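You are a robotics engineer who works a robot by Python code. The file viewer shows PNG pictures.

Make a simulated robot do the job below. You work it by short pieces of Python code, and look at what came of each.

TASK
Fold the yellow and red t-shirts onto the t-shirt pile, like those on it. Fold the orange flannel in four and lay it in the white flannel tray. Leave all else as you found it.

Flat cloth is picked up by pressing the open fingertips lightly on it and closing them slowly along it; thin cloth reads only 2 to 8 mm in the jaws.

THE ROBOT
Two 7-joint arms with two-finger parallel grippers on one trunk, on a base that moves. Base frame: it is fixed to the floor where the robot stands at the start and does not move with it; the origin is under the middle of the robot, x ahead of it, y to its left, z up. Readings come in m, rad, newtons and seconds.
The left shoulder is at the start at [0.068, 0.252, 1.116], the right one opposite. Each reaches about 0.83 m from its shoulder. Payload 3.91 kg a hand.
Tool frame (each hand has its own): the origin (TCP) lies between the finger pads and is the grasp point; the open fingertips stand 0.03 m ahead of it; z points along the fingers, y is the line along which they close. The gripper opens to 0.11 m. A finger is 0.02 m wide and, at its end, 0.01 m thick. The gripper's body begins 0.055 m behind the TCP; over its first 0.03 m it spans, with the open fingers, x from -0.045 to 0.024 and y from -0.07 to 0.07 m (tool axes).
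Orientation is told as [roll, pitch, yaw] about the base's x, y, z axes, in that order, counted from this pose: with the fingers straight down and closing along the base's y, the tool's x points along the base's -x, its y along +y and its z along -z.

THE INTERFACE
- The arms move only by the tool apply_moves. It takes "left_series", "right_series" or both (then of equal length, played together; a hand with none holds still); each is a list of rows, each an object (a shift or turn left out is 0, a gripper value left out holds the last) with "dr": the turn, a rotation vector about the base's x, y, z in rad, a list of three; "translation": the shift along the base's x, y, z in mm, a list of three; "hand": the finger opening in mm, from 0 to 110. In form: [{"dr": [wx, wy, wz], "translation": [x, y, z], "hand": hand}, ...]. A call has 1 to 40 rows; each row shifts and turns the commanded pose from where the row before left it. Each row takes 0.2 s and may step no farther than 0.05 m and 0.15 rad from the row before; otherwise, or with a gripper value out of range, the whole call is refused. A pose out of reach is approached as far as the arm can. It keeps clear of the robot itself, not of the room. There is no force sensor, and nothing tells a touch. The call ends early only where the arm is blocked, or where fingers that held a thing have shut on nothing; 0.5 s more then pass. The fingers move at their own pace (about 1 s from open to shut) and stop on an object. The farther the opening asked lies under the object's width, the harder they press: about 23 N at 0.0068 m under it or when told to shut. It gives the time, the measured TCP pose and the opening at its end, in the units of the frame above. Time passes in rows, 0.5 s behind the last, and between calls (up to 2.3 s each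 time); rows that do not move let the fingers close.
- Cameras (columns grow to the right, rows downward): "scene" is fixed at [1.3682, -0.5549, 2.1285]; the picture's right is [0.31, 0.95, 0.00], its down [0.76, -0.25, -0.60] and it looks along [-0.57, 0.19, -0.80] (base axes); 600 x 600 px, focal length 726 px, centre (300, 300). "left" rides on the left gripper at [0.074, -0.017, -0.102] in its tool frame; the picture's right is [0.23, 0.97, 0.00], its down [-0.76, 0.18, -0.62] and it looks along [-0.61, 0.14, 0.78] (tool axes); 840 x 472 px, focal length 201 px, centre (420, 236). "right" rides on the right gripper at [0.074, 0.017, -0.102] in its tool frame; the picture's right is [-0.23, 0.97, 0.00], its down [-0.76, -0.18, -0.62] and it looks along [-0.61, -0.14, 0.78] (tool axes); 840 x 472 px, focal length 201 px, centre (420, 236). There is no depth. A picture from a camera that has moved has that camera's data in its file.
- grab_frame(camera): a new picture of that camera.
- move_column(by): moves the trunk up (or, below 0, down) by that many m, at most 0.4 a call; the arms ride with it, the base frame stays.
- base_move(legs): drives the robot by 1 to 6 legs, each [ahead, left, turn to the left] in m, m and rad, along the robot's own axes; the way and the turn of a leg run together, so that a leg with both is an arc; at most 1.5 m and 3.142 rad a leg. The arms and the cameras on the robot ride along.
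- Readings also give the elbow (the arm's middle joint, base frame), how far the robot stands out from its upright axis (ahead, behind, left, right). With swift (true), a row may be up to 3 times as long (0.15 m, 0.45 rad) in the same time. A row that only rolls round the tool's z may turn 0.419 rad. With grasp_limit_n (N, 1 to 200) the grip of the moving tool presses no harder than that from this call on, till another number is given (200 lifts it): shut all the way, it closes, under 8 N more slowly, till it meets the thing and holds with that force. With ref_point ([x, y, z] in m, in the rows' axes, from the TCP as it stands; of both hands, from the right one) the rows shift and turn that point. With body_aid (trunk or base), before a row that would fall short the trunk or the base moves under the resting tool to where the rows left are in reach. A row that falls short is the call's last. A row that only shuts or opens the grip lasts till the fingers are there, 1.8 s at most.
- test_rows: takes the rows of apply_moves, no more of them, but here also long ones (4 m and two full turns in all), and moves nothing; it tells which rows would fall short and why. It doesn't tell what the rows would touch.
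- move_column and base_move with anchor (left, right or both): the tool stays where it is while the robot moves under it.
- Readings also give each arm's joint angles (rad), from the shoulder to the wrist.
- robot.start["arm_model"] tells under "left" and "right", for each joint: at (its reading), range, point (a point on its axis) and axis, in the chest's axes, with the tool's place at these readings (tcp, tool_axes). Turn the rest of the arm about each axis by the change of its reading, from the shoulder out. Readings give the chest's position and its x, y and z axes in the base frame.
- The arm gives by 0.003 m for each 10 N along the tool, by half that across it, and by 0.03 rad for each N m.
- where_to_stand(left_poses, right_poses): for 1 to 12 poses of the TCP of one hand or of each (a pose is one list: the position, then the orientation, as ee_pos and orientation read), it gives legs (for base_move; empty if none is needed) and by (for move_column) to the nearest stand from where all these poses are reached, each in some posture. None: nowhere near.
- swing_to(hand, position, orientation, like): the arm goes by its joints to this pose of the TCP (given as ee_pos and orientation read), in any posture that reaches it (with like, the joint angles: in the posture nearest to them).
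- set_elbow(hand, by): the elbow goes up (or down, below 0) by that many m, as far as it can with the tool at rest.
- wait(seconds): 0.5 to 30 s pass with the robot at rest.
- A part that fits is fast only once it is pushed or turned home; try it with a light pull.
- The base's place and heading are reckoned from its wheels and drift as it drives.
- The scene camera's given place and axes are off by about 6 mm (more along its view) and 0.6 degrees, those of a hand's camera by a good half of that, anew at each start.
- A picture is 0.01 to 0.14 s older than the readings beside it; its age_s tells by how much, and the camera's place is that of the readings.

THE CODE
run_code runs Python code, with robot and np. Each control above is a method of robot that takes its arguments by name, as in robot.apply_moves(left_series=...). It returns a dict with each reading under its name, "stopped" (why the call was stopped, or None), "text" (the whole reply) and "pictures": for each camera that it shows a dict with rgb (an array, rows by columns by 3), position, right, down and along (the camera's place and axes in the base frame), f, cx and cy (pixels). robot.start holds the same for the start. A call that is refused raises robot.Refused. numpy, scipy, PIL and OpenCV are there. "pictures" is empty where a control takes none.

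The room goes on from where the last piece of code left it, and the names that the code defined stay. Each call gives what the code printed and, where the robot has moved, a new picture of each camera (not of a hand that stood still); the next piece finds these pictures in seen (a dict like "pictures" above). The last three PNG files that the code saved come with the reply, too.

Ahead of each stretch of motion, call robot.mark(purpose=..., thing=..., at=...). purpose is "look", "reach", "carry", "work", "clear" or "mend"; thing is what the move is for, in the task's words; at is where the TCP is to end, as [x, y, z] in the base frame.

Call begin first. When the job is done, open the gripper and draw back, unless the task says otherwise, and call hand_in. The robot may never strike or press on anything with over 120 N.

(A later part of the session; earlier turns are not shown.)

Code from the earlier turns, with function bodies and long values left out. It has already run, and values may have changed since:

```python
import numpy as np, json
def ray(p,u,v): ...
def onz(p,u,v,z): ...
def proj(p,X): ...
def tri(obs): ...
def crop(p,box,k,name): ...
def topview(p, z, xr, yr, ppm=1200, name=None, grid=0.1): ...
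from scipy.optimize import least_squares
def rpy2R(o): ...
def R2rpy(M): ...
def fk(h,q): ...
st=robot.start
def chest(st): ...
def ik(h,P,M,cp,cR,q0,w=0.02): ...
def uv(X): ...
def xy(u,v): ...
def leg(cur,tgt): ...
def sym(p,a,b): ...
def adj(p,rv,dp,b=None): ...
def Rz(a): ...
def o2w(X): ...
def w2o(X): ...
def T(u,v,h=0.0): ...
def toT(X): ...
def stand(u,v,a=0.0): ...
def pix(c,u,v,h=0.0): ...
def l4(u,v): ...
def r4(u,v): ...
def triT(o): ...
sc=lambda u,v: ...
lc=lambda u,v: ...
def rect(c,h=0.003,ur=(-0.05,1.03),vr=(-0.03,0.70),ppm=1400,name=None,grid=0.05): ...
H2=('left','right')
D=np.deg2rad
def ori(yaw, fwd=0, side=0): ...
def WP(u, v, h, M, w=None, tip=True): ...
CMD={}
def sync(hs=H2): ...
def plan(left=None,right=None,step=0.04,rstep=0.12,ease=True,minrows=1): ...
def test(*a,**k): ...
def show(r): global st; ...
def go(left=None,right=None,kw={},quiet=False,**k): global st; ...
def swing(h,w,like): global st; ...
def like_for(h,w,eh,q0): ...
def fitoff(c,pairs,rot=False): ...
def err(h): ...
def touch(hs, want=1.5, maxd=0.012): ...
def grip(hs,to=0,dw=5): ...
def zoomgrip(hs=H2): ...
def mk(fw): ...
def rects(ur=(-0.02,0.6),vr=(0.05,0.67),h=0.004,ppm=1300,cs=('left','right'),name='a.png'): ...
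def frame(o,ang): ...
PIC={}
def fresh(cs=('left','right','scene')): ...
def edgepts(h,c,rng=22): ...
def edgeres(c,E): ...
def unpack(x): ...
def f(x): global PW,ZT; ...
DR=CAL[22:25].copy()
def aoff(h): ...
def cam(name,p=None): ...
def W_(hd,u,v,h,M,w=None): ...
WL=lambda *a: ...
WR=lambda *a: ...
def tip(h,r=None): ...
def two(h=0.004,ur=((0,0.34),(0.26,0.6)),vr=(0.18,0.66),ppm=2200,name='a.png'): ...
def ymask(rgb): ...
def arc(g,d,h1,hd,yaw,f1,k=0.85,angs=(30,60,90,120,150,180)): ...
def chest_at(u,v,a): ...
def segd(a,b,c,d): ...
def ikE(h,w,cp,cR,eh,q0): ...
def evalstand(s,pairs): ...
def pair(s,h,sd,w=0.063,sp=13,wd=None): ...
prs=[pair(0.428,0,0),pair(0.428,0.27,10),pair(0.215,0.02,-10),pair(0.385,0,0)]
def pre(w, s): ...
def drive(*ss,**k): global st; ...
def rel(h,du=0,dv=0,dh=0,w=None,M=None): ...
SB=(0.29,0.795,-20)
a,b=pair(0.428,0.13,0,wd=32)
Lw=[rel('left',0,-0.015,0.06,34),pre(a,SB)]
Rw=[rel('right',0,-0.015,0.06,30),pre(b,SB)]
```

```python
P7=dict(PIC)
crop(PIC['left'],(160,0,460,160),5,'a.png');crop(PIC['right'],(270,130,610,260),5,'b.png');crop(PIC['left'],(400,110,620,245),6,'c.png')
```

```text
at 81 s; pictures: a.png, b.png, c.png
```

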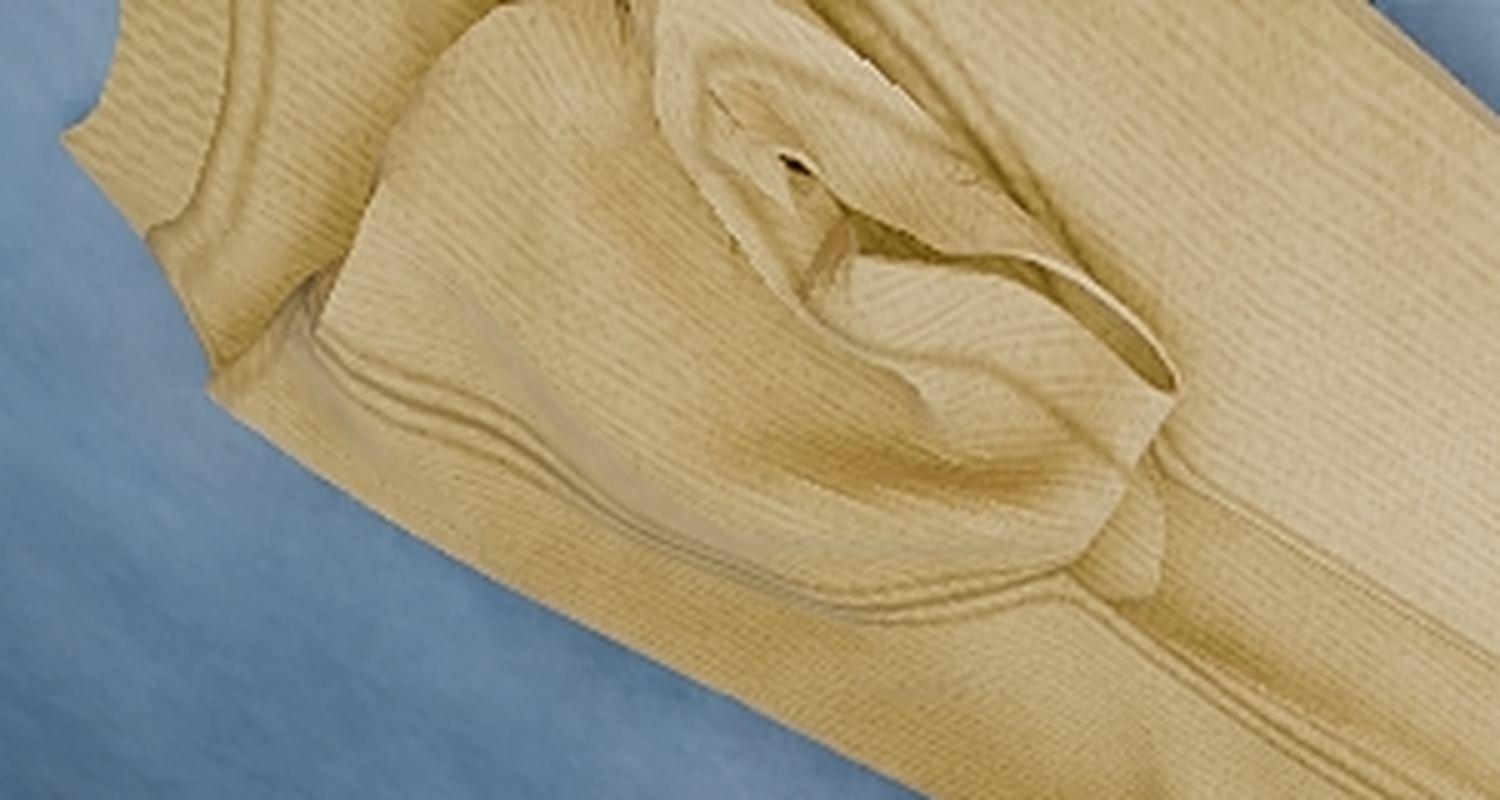

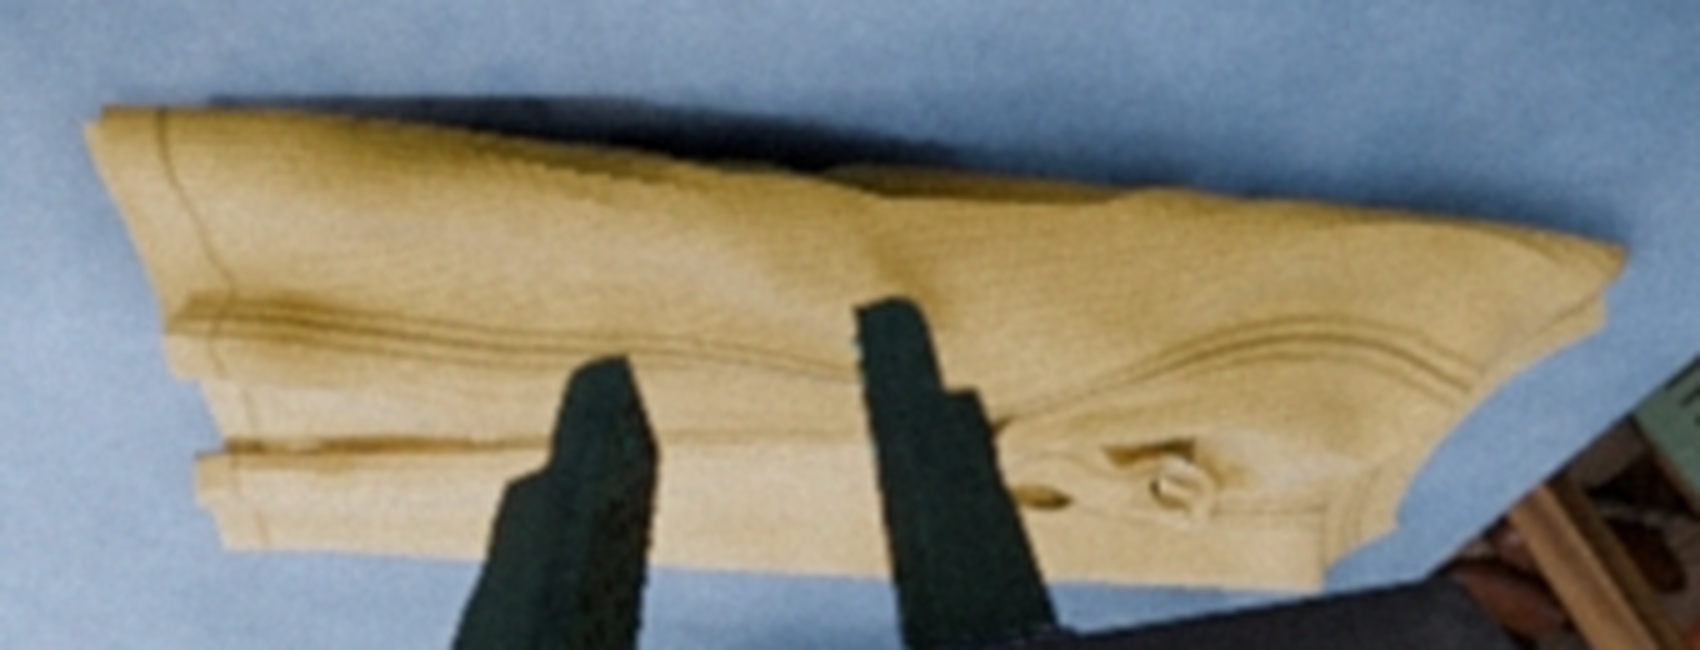

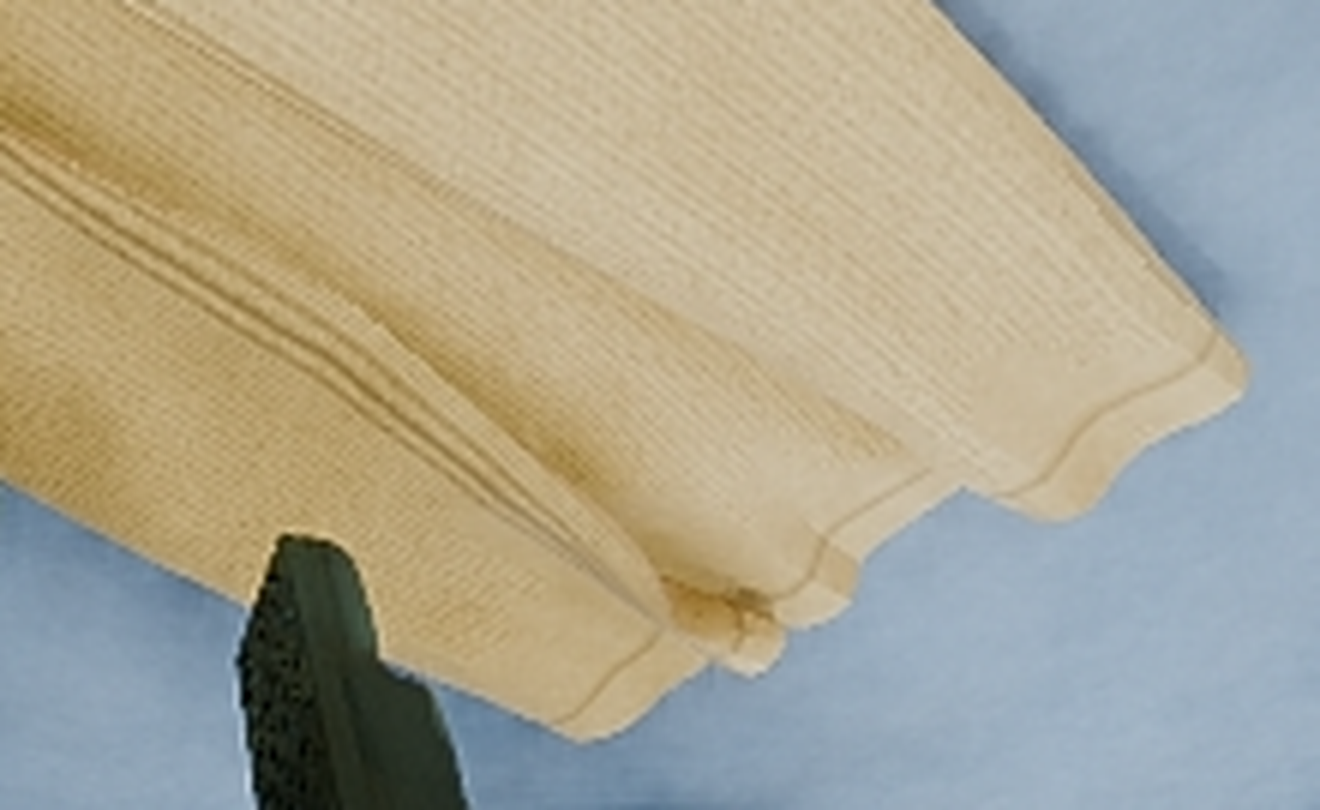

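```python
cl,cr=cam('left'),cam('right')
a=lambda u,v:(cl,160+u/5,v/5);b=lambda u,v:(cr,270+u/5,130+v/5);c=lambda u,v:(cl,400+u/6,110+v/6)
for n,p,q in[('collar tip',a(60,138),b(1606,325)),('corner',a(208,392),b(1628,247)),('cuff low',a(1178,392),b(1015,495)),('cuff top',a(790,160),b(1165,485)),('armpit',a(1070,575),b(1000,425)),('shoulder',a(315,335),b(1472,392)),('hem near',c(580,742),b(88,122)),('hem far',c(1250,375),b(225,548)),('flap1 corner',c(1040,520),b(195,460))]:
    print(n,*triT([p,q]))
```

```text
collar tip [0.0482 0.4031 0.0057] [0.0008, 0.0008]
corner [0.0708 0.4306 0.0101] [0.0001, 0.0001]
cuff low [0.2178 0.309  0.0229] [0.0096, 0.0096]
cuff top [0.1574 0.3206 0.0173] [0.0019, 0.0019]
armpit [0.226  0.3432 0.0234] [0.0012, 0.0012]
shoulder [0.1012 0.39   0.0326] [0.001, 0.001]
hem near [0.4832 0.3853 0.0081] [0.0009, 0.0009]
hem far [0.4773 0.2243 0.0158] [0.0009, 0.0009]
flap1 corner [0.4819 0.267  0.0149] [0.0039, 0.0039]
at 81 s; pictures: none, as the robot has not moved
```

```python
drive(SB);fresh()
def reloc(apply=True,hs=H2,rng=22):
    global DR
    E={h:edgepts(h,cam(h),rng) for h in hs};d0=DR.copy()
    def f(x):
        global DR
        DR=d0+x;return np.r_[np.concatenate([edgeres(cam(h),E[h]) for h in hs])/1.5,x/0.01]
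    r=least_squares(f,np.zeros(3),loss='cauchy');DR=d0+(r.x if apply else 0)
    print('reloc',r.x.round(4),{h:np.bincount([e[0] for e in E[h]],minlength=4).tolist() for h in hs},'med',np.median(np.abs(r.fun)).round(2))
reloc(False)
rects(h=0.008,ur=(0.0,0.62),vr=(0.12,0.52),ppm=1300)
```

```text
t 82.4 stopped None
left tip [0.4654 0.241  0.13  ] err mm [0. 0. 0.] w 0.0338 q [2.12, 0.1, -1.48, 0.96, 1.77, -1.75, -1.8] elb [0.19 0.33 0.31]
right tip [0.4771 0.364  0.1298] err mm [0. 0. 0.] w 0.0329 q [2.25, 0.39, -1.63, 1.92, 1.52, -1.43, 1.07] elb [0.75 0.56 0.35]
base [0.2878 0.7971] -0.354 chest z 1.1256
reloc [ 0.0004 -0.0018 -0.009 ] {'left': [0, 16, 7, 25], 'right': [1, 20, 0, 23]} med 0.5
at 82 s; pictures: scene, right, left, a.png
```

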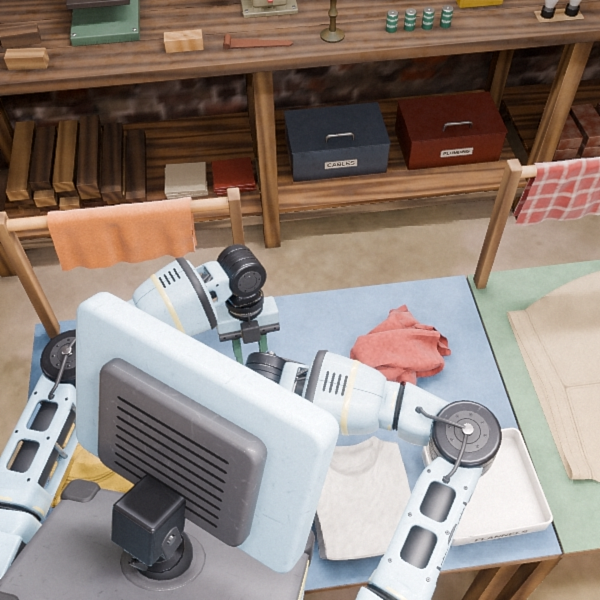

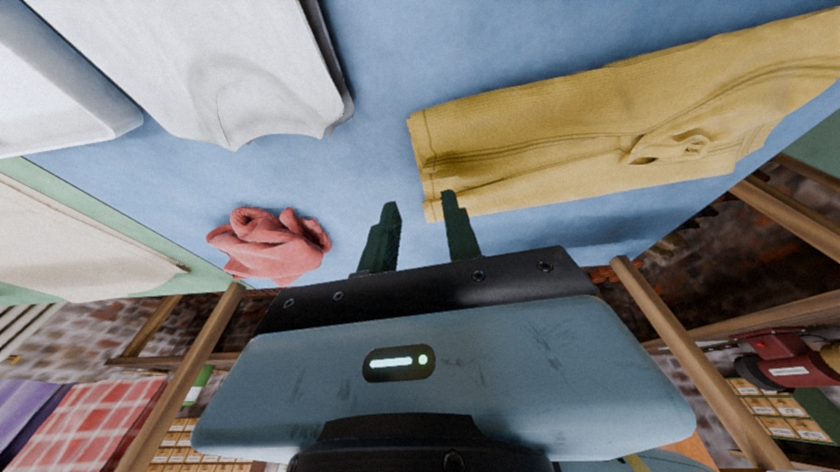

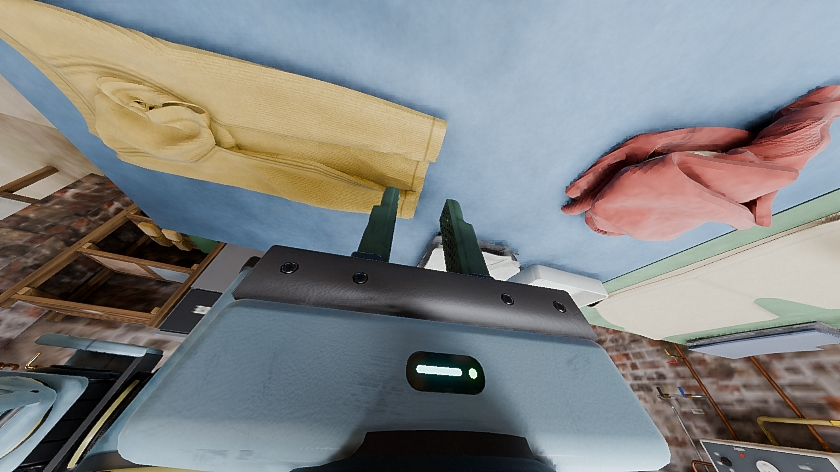

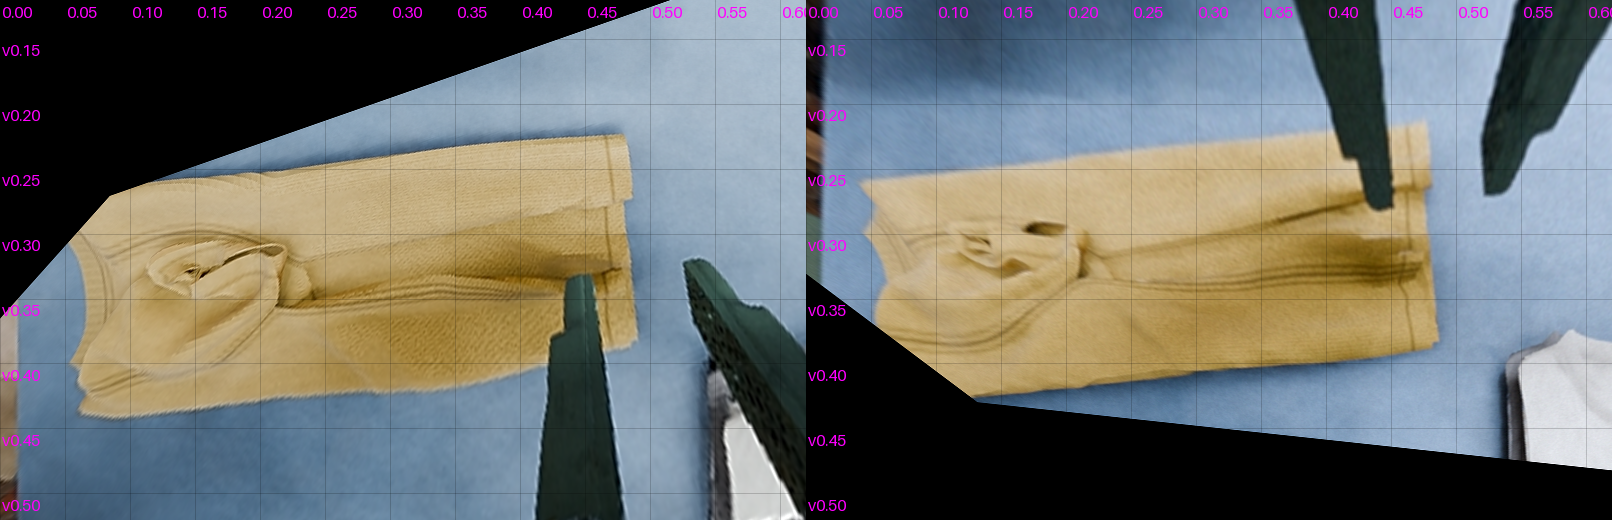

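```python
gl=(0.455,0.244);gr=(0.459,0.370);oL=ori(-175,-6);oR=ori(5,6)
Lw=[WL(*gl,0.035,oL,42),WL(*gl,0.008,oL,42)];Rw=[WR(*gr,0.035,oR,42),WR(*gr,0.008,oR,42)]
test(Lw,Rw,step=0.025)
robot.mark(purpose='reach',thing='yellow t-shirt',at=Lw[-1][0].tolist())
go(Lw,Rw,step=0.025)
touch(H2,want=1.8,maxd=0.009);zoomgrip()
```

```text
rows 6
every row is in reach
t 84.3 stopped None
left tip [0.4549 0.2446 0.009 ] err mm [ 0.7 -0.2  1. ] w 0.0405 q [1.95, 0.18, -1.59, 1.16, 1.58, -1.51, -1.73] elb [0.16 0.33 0.26]
right tip [0.459  0.3712 0.008 ] err mm [ 1.2 -0.1  0. ] w 0.04 q [2.05, 0.3, -1.76, 1.8, 1.41, -1.34, 1.1] elb [0.73 0.54 0.29]
base [0.2878 0.7968] -0.354 chest z 1.1262
[('left', np.float64(0.0085), array([ 0.4, -0.1,  1.6])), ('right', np.float64(0.0062), array([ 0.8, -0. ,  1.2]))]
[('left', np.float64(0.0085), array([ 0.3, -0.1,  1.6])), ('right', np.float64(0.0062), array([ 0.8, -0.1,  2.1]))]
at 85 s; pictures: scene, right, left, g.png
```

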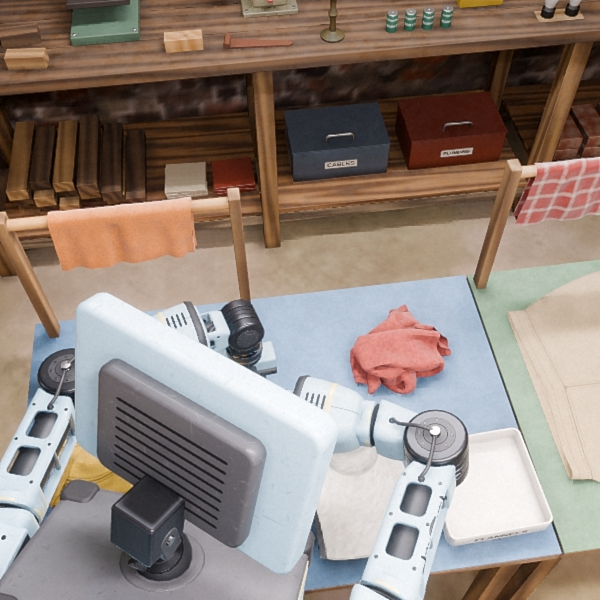

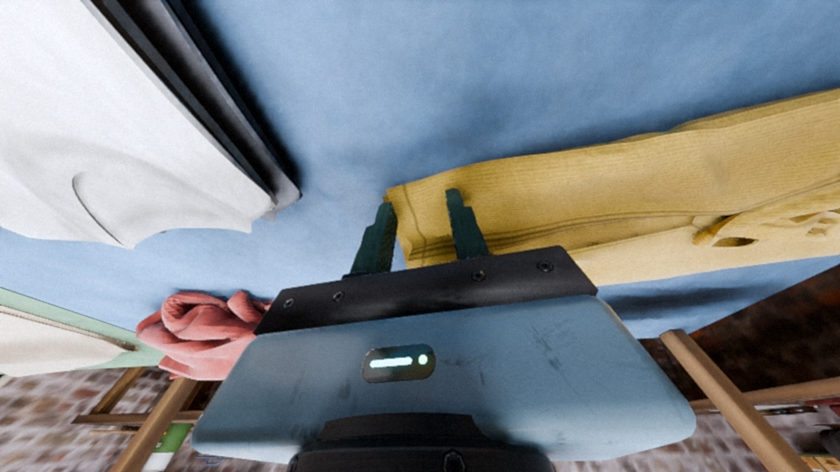

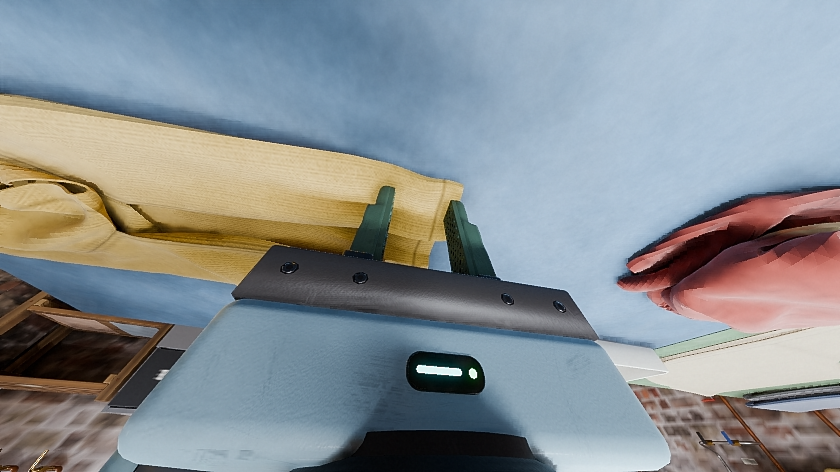

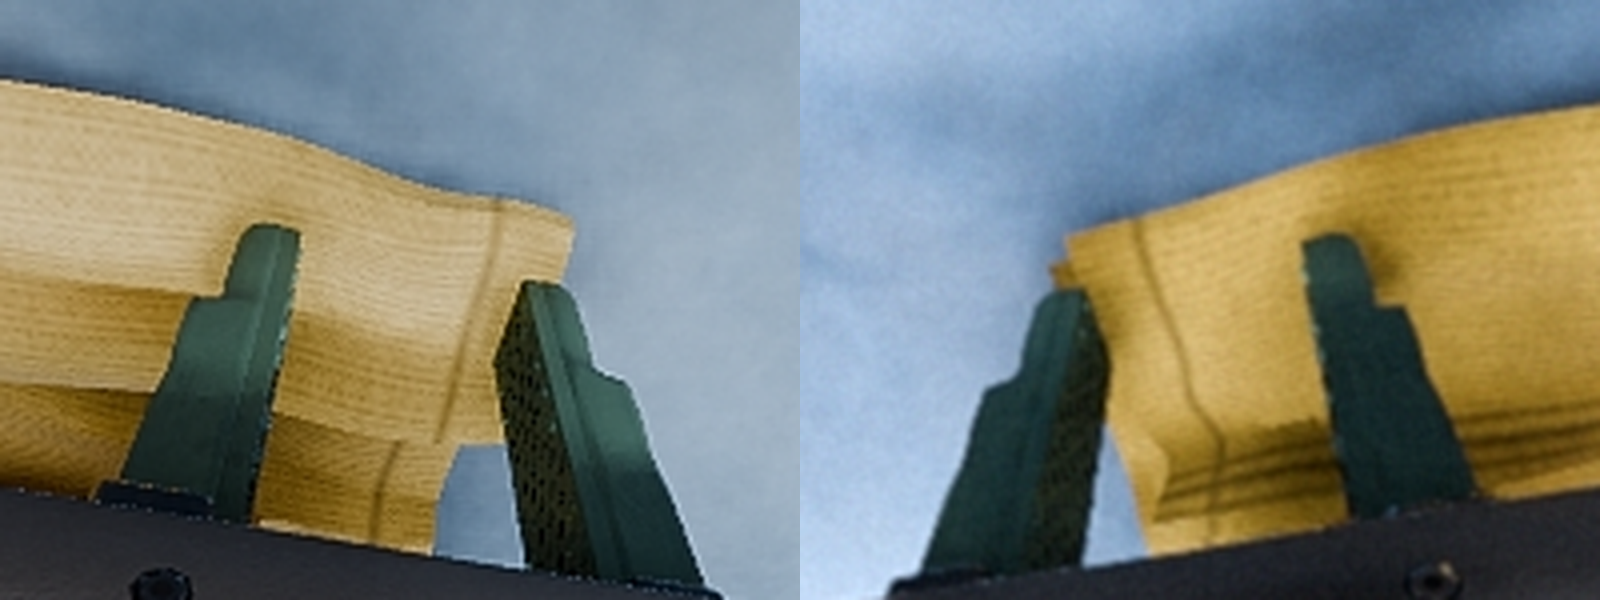

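```python
robot.mark(purpose='work',thing='yellow t-shirt',at=CMD['left'][0].tolist())
grip(H2);zoomgrip()
```

```text
t 93.8 stopped None
left tip [0.4549 0.2445 0.0088] err mm [ 0.6 -0.3  1.9] w 0.0083 q [1.94, 0.18, -1.58, 1.16, 1.57, -1.51, -1.74] elb [0.16 0.33 0.26]
right tip [0.4583 0.3708 0.0066] err mm [ 0.8 -0.7  2.5] w 0.0062 q [2.05, 0.29, -1.76, 1.8, 1.4, -1.34, 1.1] elb [0.73 0.54 0.28]
base [0.2878 0.7968] -0.354 chest z 1.1262
at 94 s; pictures: scene, right, left, g.png
```

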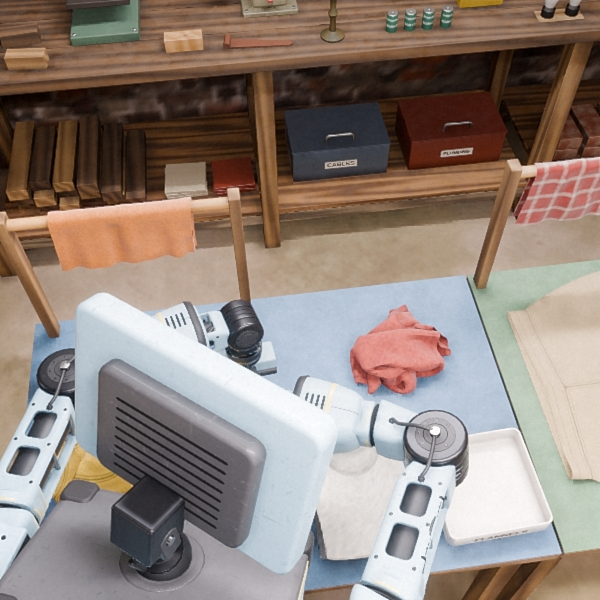

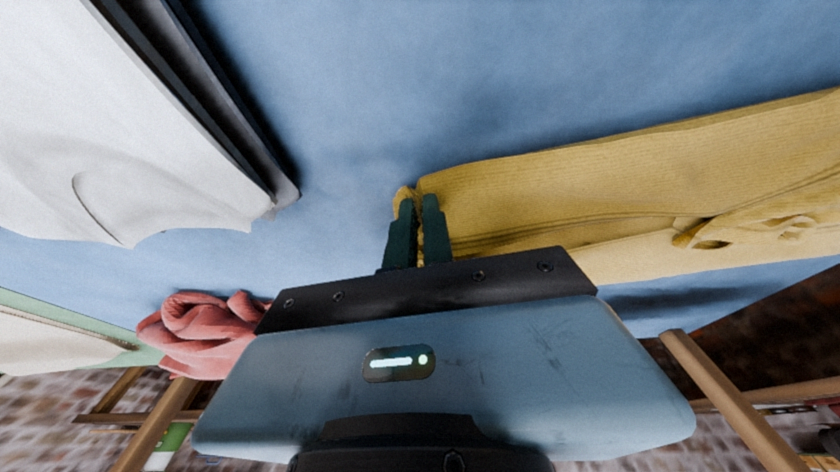

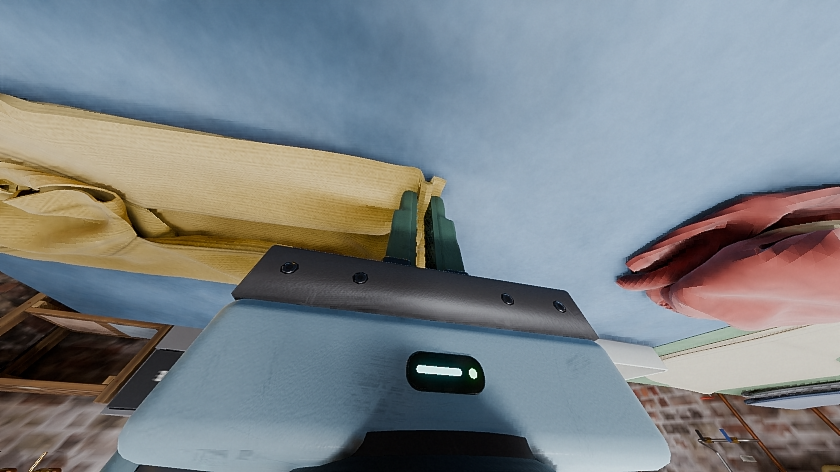

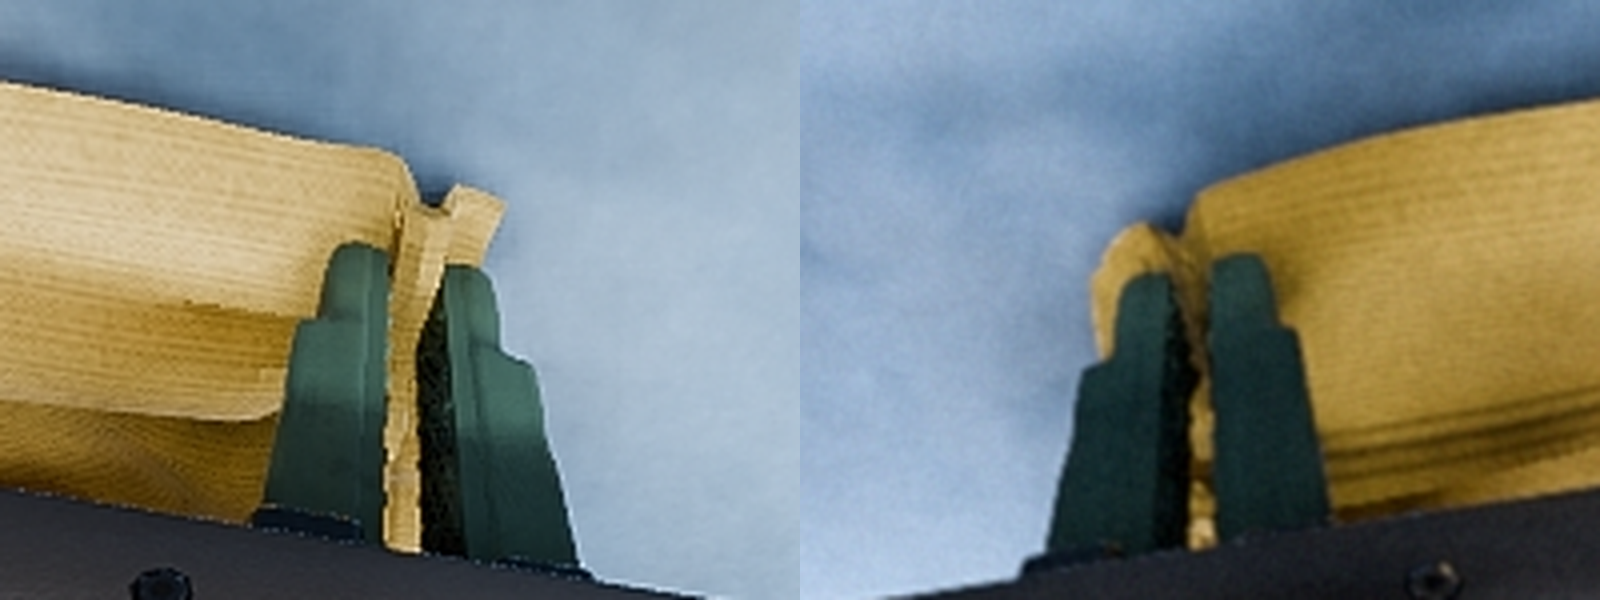

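```python
ax=np.array([np.cos(D(6.5)),-np.sin(D(6.5))]);G0={h:tip(h)[:2] for h in H2}
def hem(d,h,sd,w=None): return WL(*(G0['left']+d*ax),h,ori(-175,-6,sd),w),WR(*(G0['right']+d*ax),h,ori(5,6,sd),w)
ps=[hem(0,0.05,0),hem(-0.01,0.15,0),hem(-0.03,0.26,0)]
Lw,Rw=[p[0] for p in ps],[p[1] for p in ps]
for de in(-0.20,-0.24,-0.28):
    p2=[hem(de*0.5,0.19,-8),hem(de*0.85,0.09,-15),hem(de,0.03,-20)];print(de);test(Lw+[p[0] for p in p2],Rw+[p[1] for p in p2],step=0.03)
```

```text
-0.2
rows 20
right hand would fall short: row 17, 18, 19, 20 (row 17: the arm would meet the robot's body; short by 0.028 m and 0.035 rad; no clear posture reaches the last pose from here; it does with the base 0.071 m ahead and 0.071 to the left; it does with the tool turned by [-0.524, 0.035, 0.035] rad about the base axes; with body_aid the robot looks for a place from which the rows are in reach)
-0.24
rows 21
right hand would fall short: row 16, 17, 18, 19, 20, 21 (row 16: the arm would meet the robot's body; short by 0.018 m and 0.017 rad; no clear posture reaches the last pose from here; it does with the base 0.0 m ahead and 0.1 to the left; it does with the tool turned by [-0.524, 0.035, 0.035] rad about the base axes; with body_aid the robot looks for a place from which the rows are in reach)
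-0.28
rows 22
right hand would fall short: row 16, 17, 18, 19, 20, 21, 22 (row 16: the arm would meet the robot's body; short by 0.029 m and 0.017 rad; no clear posture reaches the last pose from here; it does with the base 0.0 m ahead and 0.2 to the left; with body_aid the robot looks for a place from which the rows are in reach)
at 94 s; pictures: scene
```

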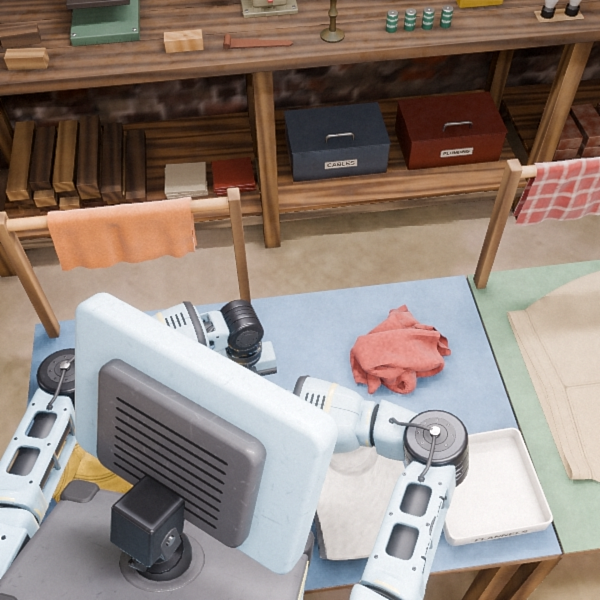

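```python
for de,sd in((-0.17,0),(-0.20,0),(-0.20,12),(-0.24,20),(-0.14,-12)):
    p2=[hem(de*0.5,0.19,sd*.5),hem(de*0.85,0.09,sd),hem(de,0.03,sd)];print(de,sd);o,_=plan(Lw+[p[0] for p in p2],Rw+[p[1] for p in p2],step=0.03);print(robot.test_rows(**o)['text'][:130])
for d,sd in((0.02,-10),(0.05,-20),(0.08,-30)):
    ps=[hem(0.005,0.05,0),hem(d*.6,0.15,sd*.6),hem(d,0.25,sd)];o,_=plan([p[0] for p in ps],[p[1] for p in ps]);print(d,sd,robot.test_rows(**o)['text'][:130])
```

```text
-0.17 0
every row is in reach
-0.2 0
every row is in reach
-0.2 12
every row is in reach
-0.24 20
every row is in reach
-0.14 -12
every row is in reach
0.02 -10 every row is in reach
0.05 -20 every row is in reach
0.08 -30 every row is in reach
at 94 s; pictures: scene
```

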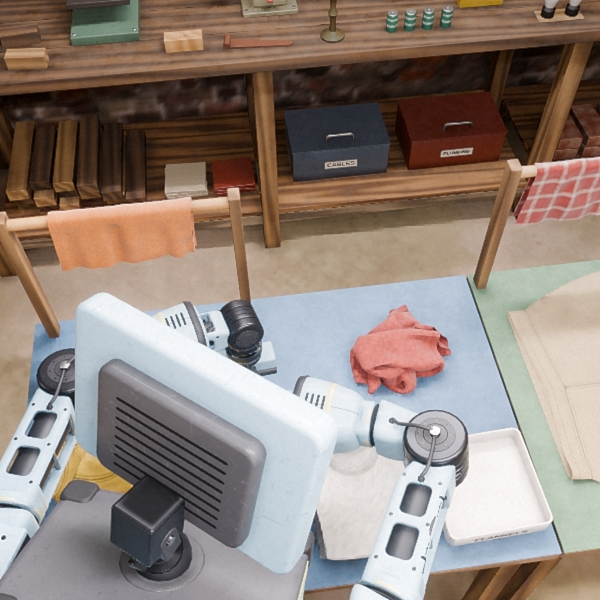

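```python
ps=[hem(0.005,0.05,-3),hem(0.025,0.15,-10),hem(0.04,0.25,-16)]
robot.mark(purpose='work',thing='yellow t-shirt',at=ps[-1][0][0].tolist())
go([p[0] for p in ps],[p[1] for p in ps],step=0.028);fresh();rects(h=0.008,ur=(0.0,0.62),vr=(0.12,0.52),ppm=1300)
```

```text
t 96.4 stopped None
left tip [0.4944 0.2401 0.2505] err mm [-0.  -0.3  0.5] w 0.0076 q [2.25, 0.18, -1.35, 1.09, 1.8, -1.64, -1.73] elb [0.16 0.33 0.37]
right tip [0.4974 0.3671 0.25  ] err mm [ 0.7 -0.8 -0. ] w 0.0046 q [2.54, 0.23, -1.64, 1.66, 1.8, -1.77, 0.96] elb [0.69 0.56 0.44]
base [0.2878 0.7968] -0.354 chest z 1.1262
at 97 s; pictures: scene, right, left, a.png
```

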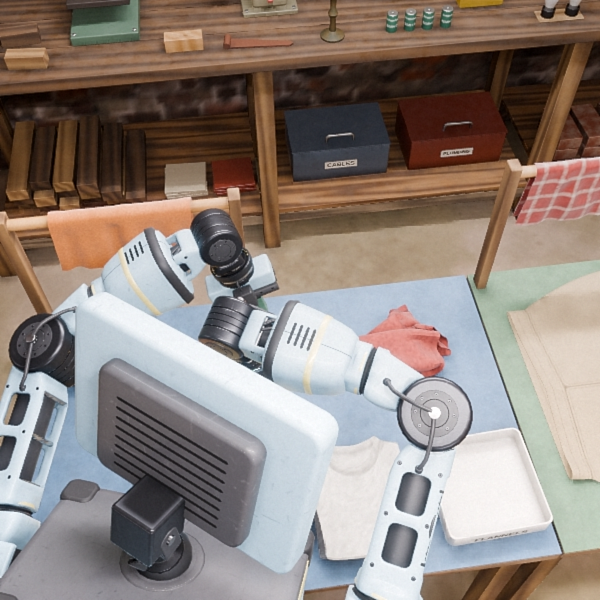

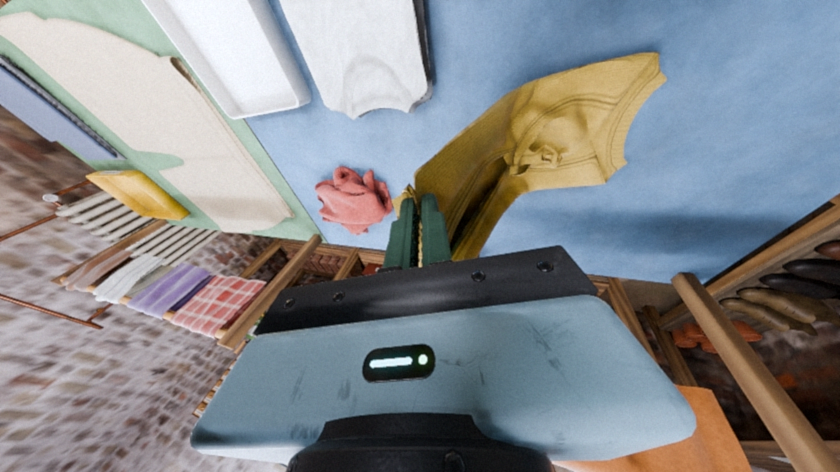

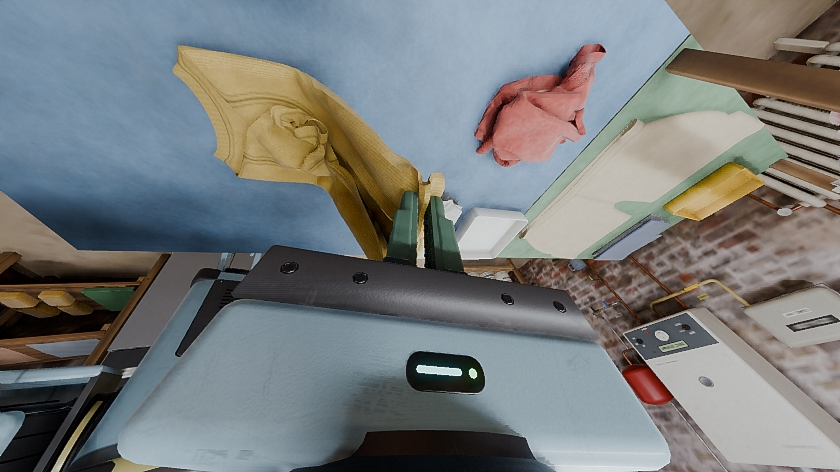

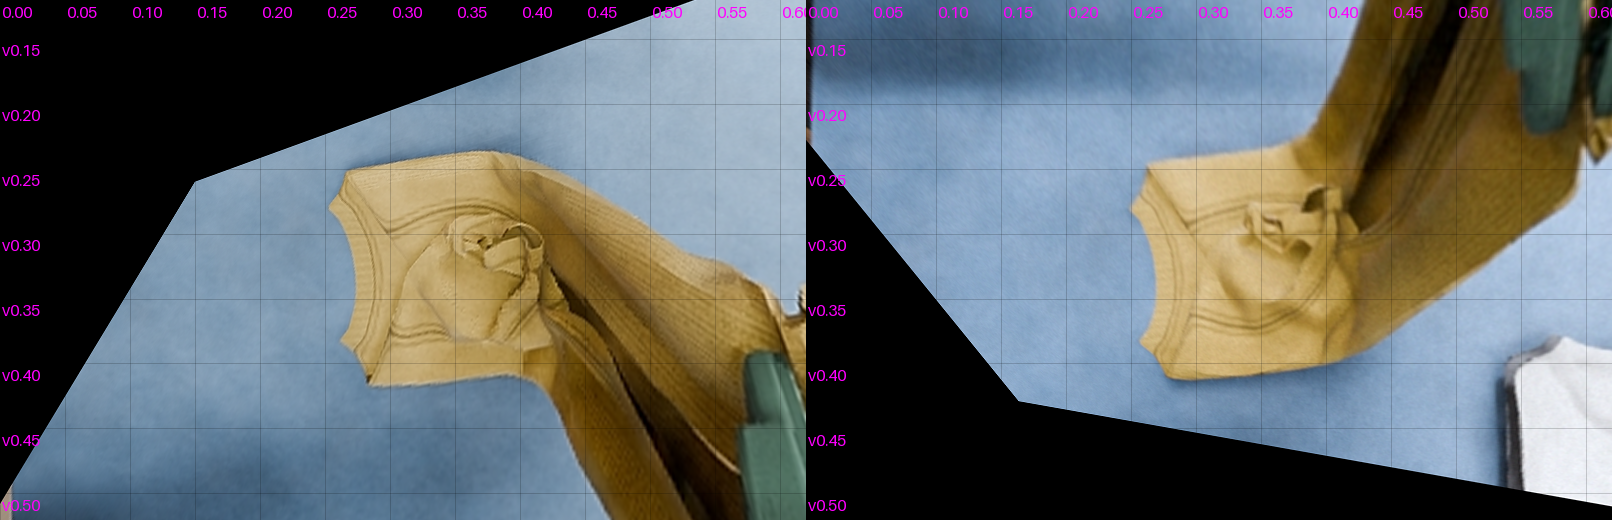

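```python
ps=[hem(0.07,0.20,-22),hem(0.075,0.15,-25),hem(0.01,0.15,-22),hem(-0.07,0.125,-18),hem(-0.125,0.075,-15)]
Lw,Rw=[p[0] for p in ps],[p[1] for p in ps];test(Lw,Rw,step=0.025)
robot.mark(purpose='work',thing='yellow t-shirt',at=hem(-0.149,0.028,-12)[0][0].tolist())
go(Lw,Rw,step=0.025);fresh();rects(h=0.008,ur=(0.15,0.62),vr=(0.12,0.52),ppm=1700)
```

```text
rows 15
every row is in reach
t 100.0 stopped None
left tip [0.3308 0.2592 0.0758] err mm [ 0.6 -0.2  0.8] w 0.0074 q [1.93, 0.74, -1.42, 1.78, 1.64, -1.41, -1.69] elb [-0.02  0.33  0.27]
right tip [0.3341 0.3851 0.0749] err mm [ 0.1  0.  -0.1] w 0.0044 q [2.26, -0.2, -1.77, 1.57, 1.61, -1.58, 1.31] elb [0.57 0.49 0.35]
base [0.2878 0.7968] -0.354 chest z 1.1255
at 101 s; pictures: scene, right, left, a.png
```

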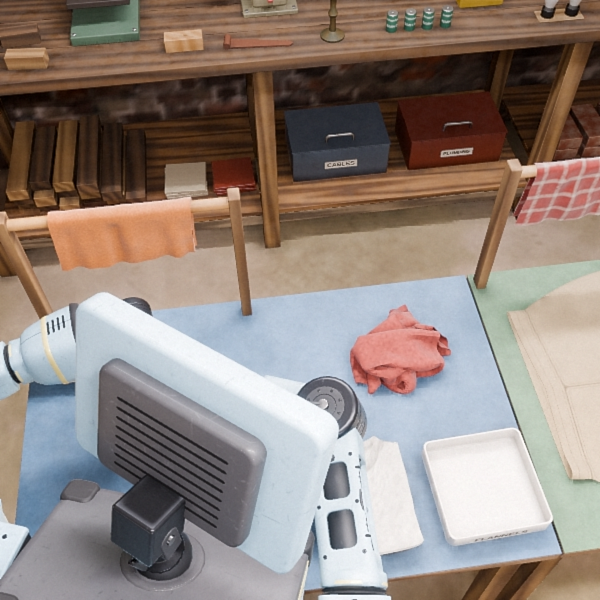

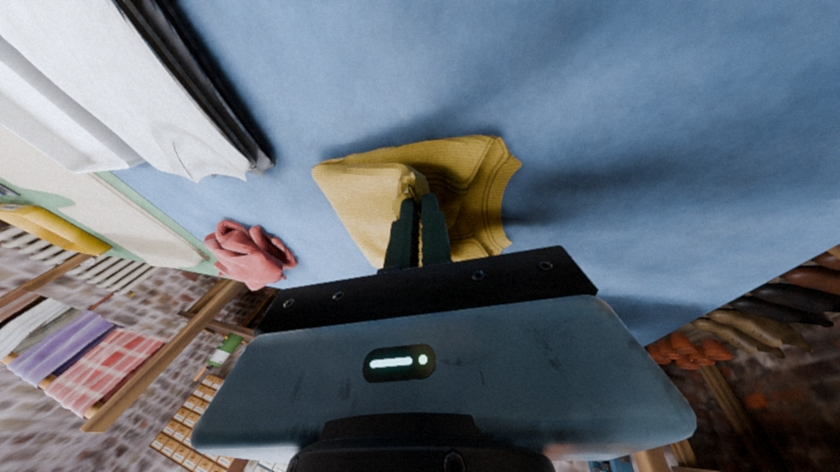

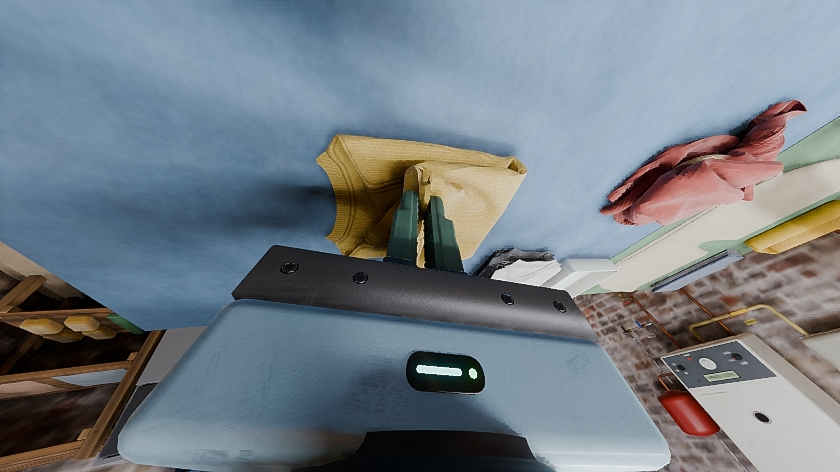

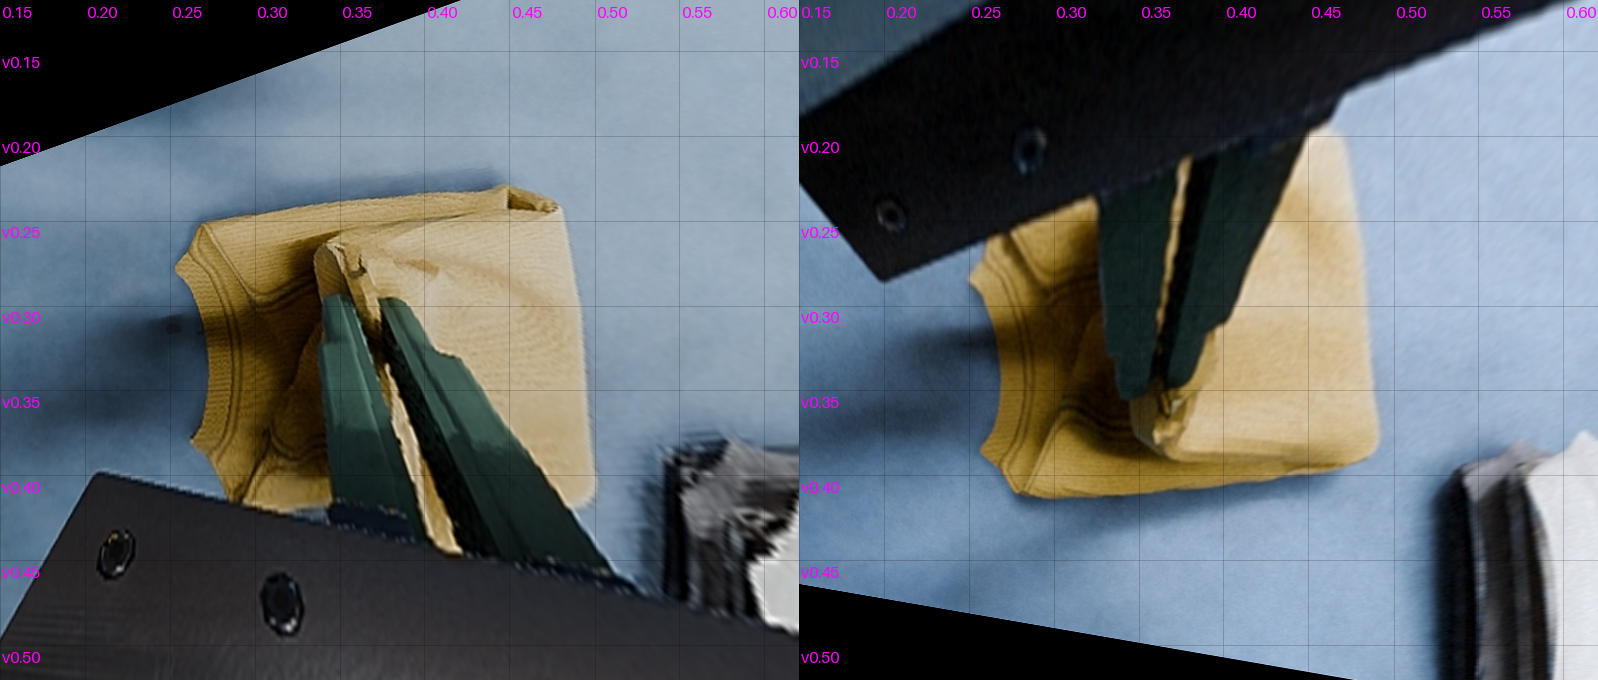

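```python
ps=[hem(-0.138,0.05,-15),hem(-0.143,0.024,-15)]
Lw,Rw=[p[0] for p in ps],[p[1] for p in ps];test(Lw,Rw,step=0.02)
go(Lw,Rw,step=0.02);fresh();rects(h=0.015,ur=(0.15,0.62),vr=(0.12,0.52),ppm=1700);zoomgrip()
```

```text
rows 4
every row is in reach
t 104.9 stopped None
left tip [0.3127 0.2607 0.025 ] err mm [ 0.  -0.3  1. ] w 0.0074 q [1.86, 0.79, -1.48, 1.8, 1.58, -1.31, -1.73] elb [-0.04  0.34  0.25]
right tip [0.3164 0.387  0.0245] err mm [0.1 0.2 0.5] w 0.0044 q [2.08, -0.25, -1.77, 1.5, 1.45, -1.61, 1.33] elb [0.55 0.49 0.3 ]
base [0.2878 0.7968] -0.354 chest z 1.1269
at 107 s; pictures: scene, right, left, a.png, g.png
```

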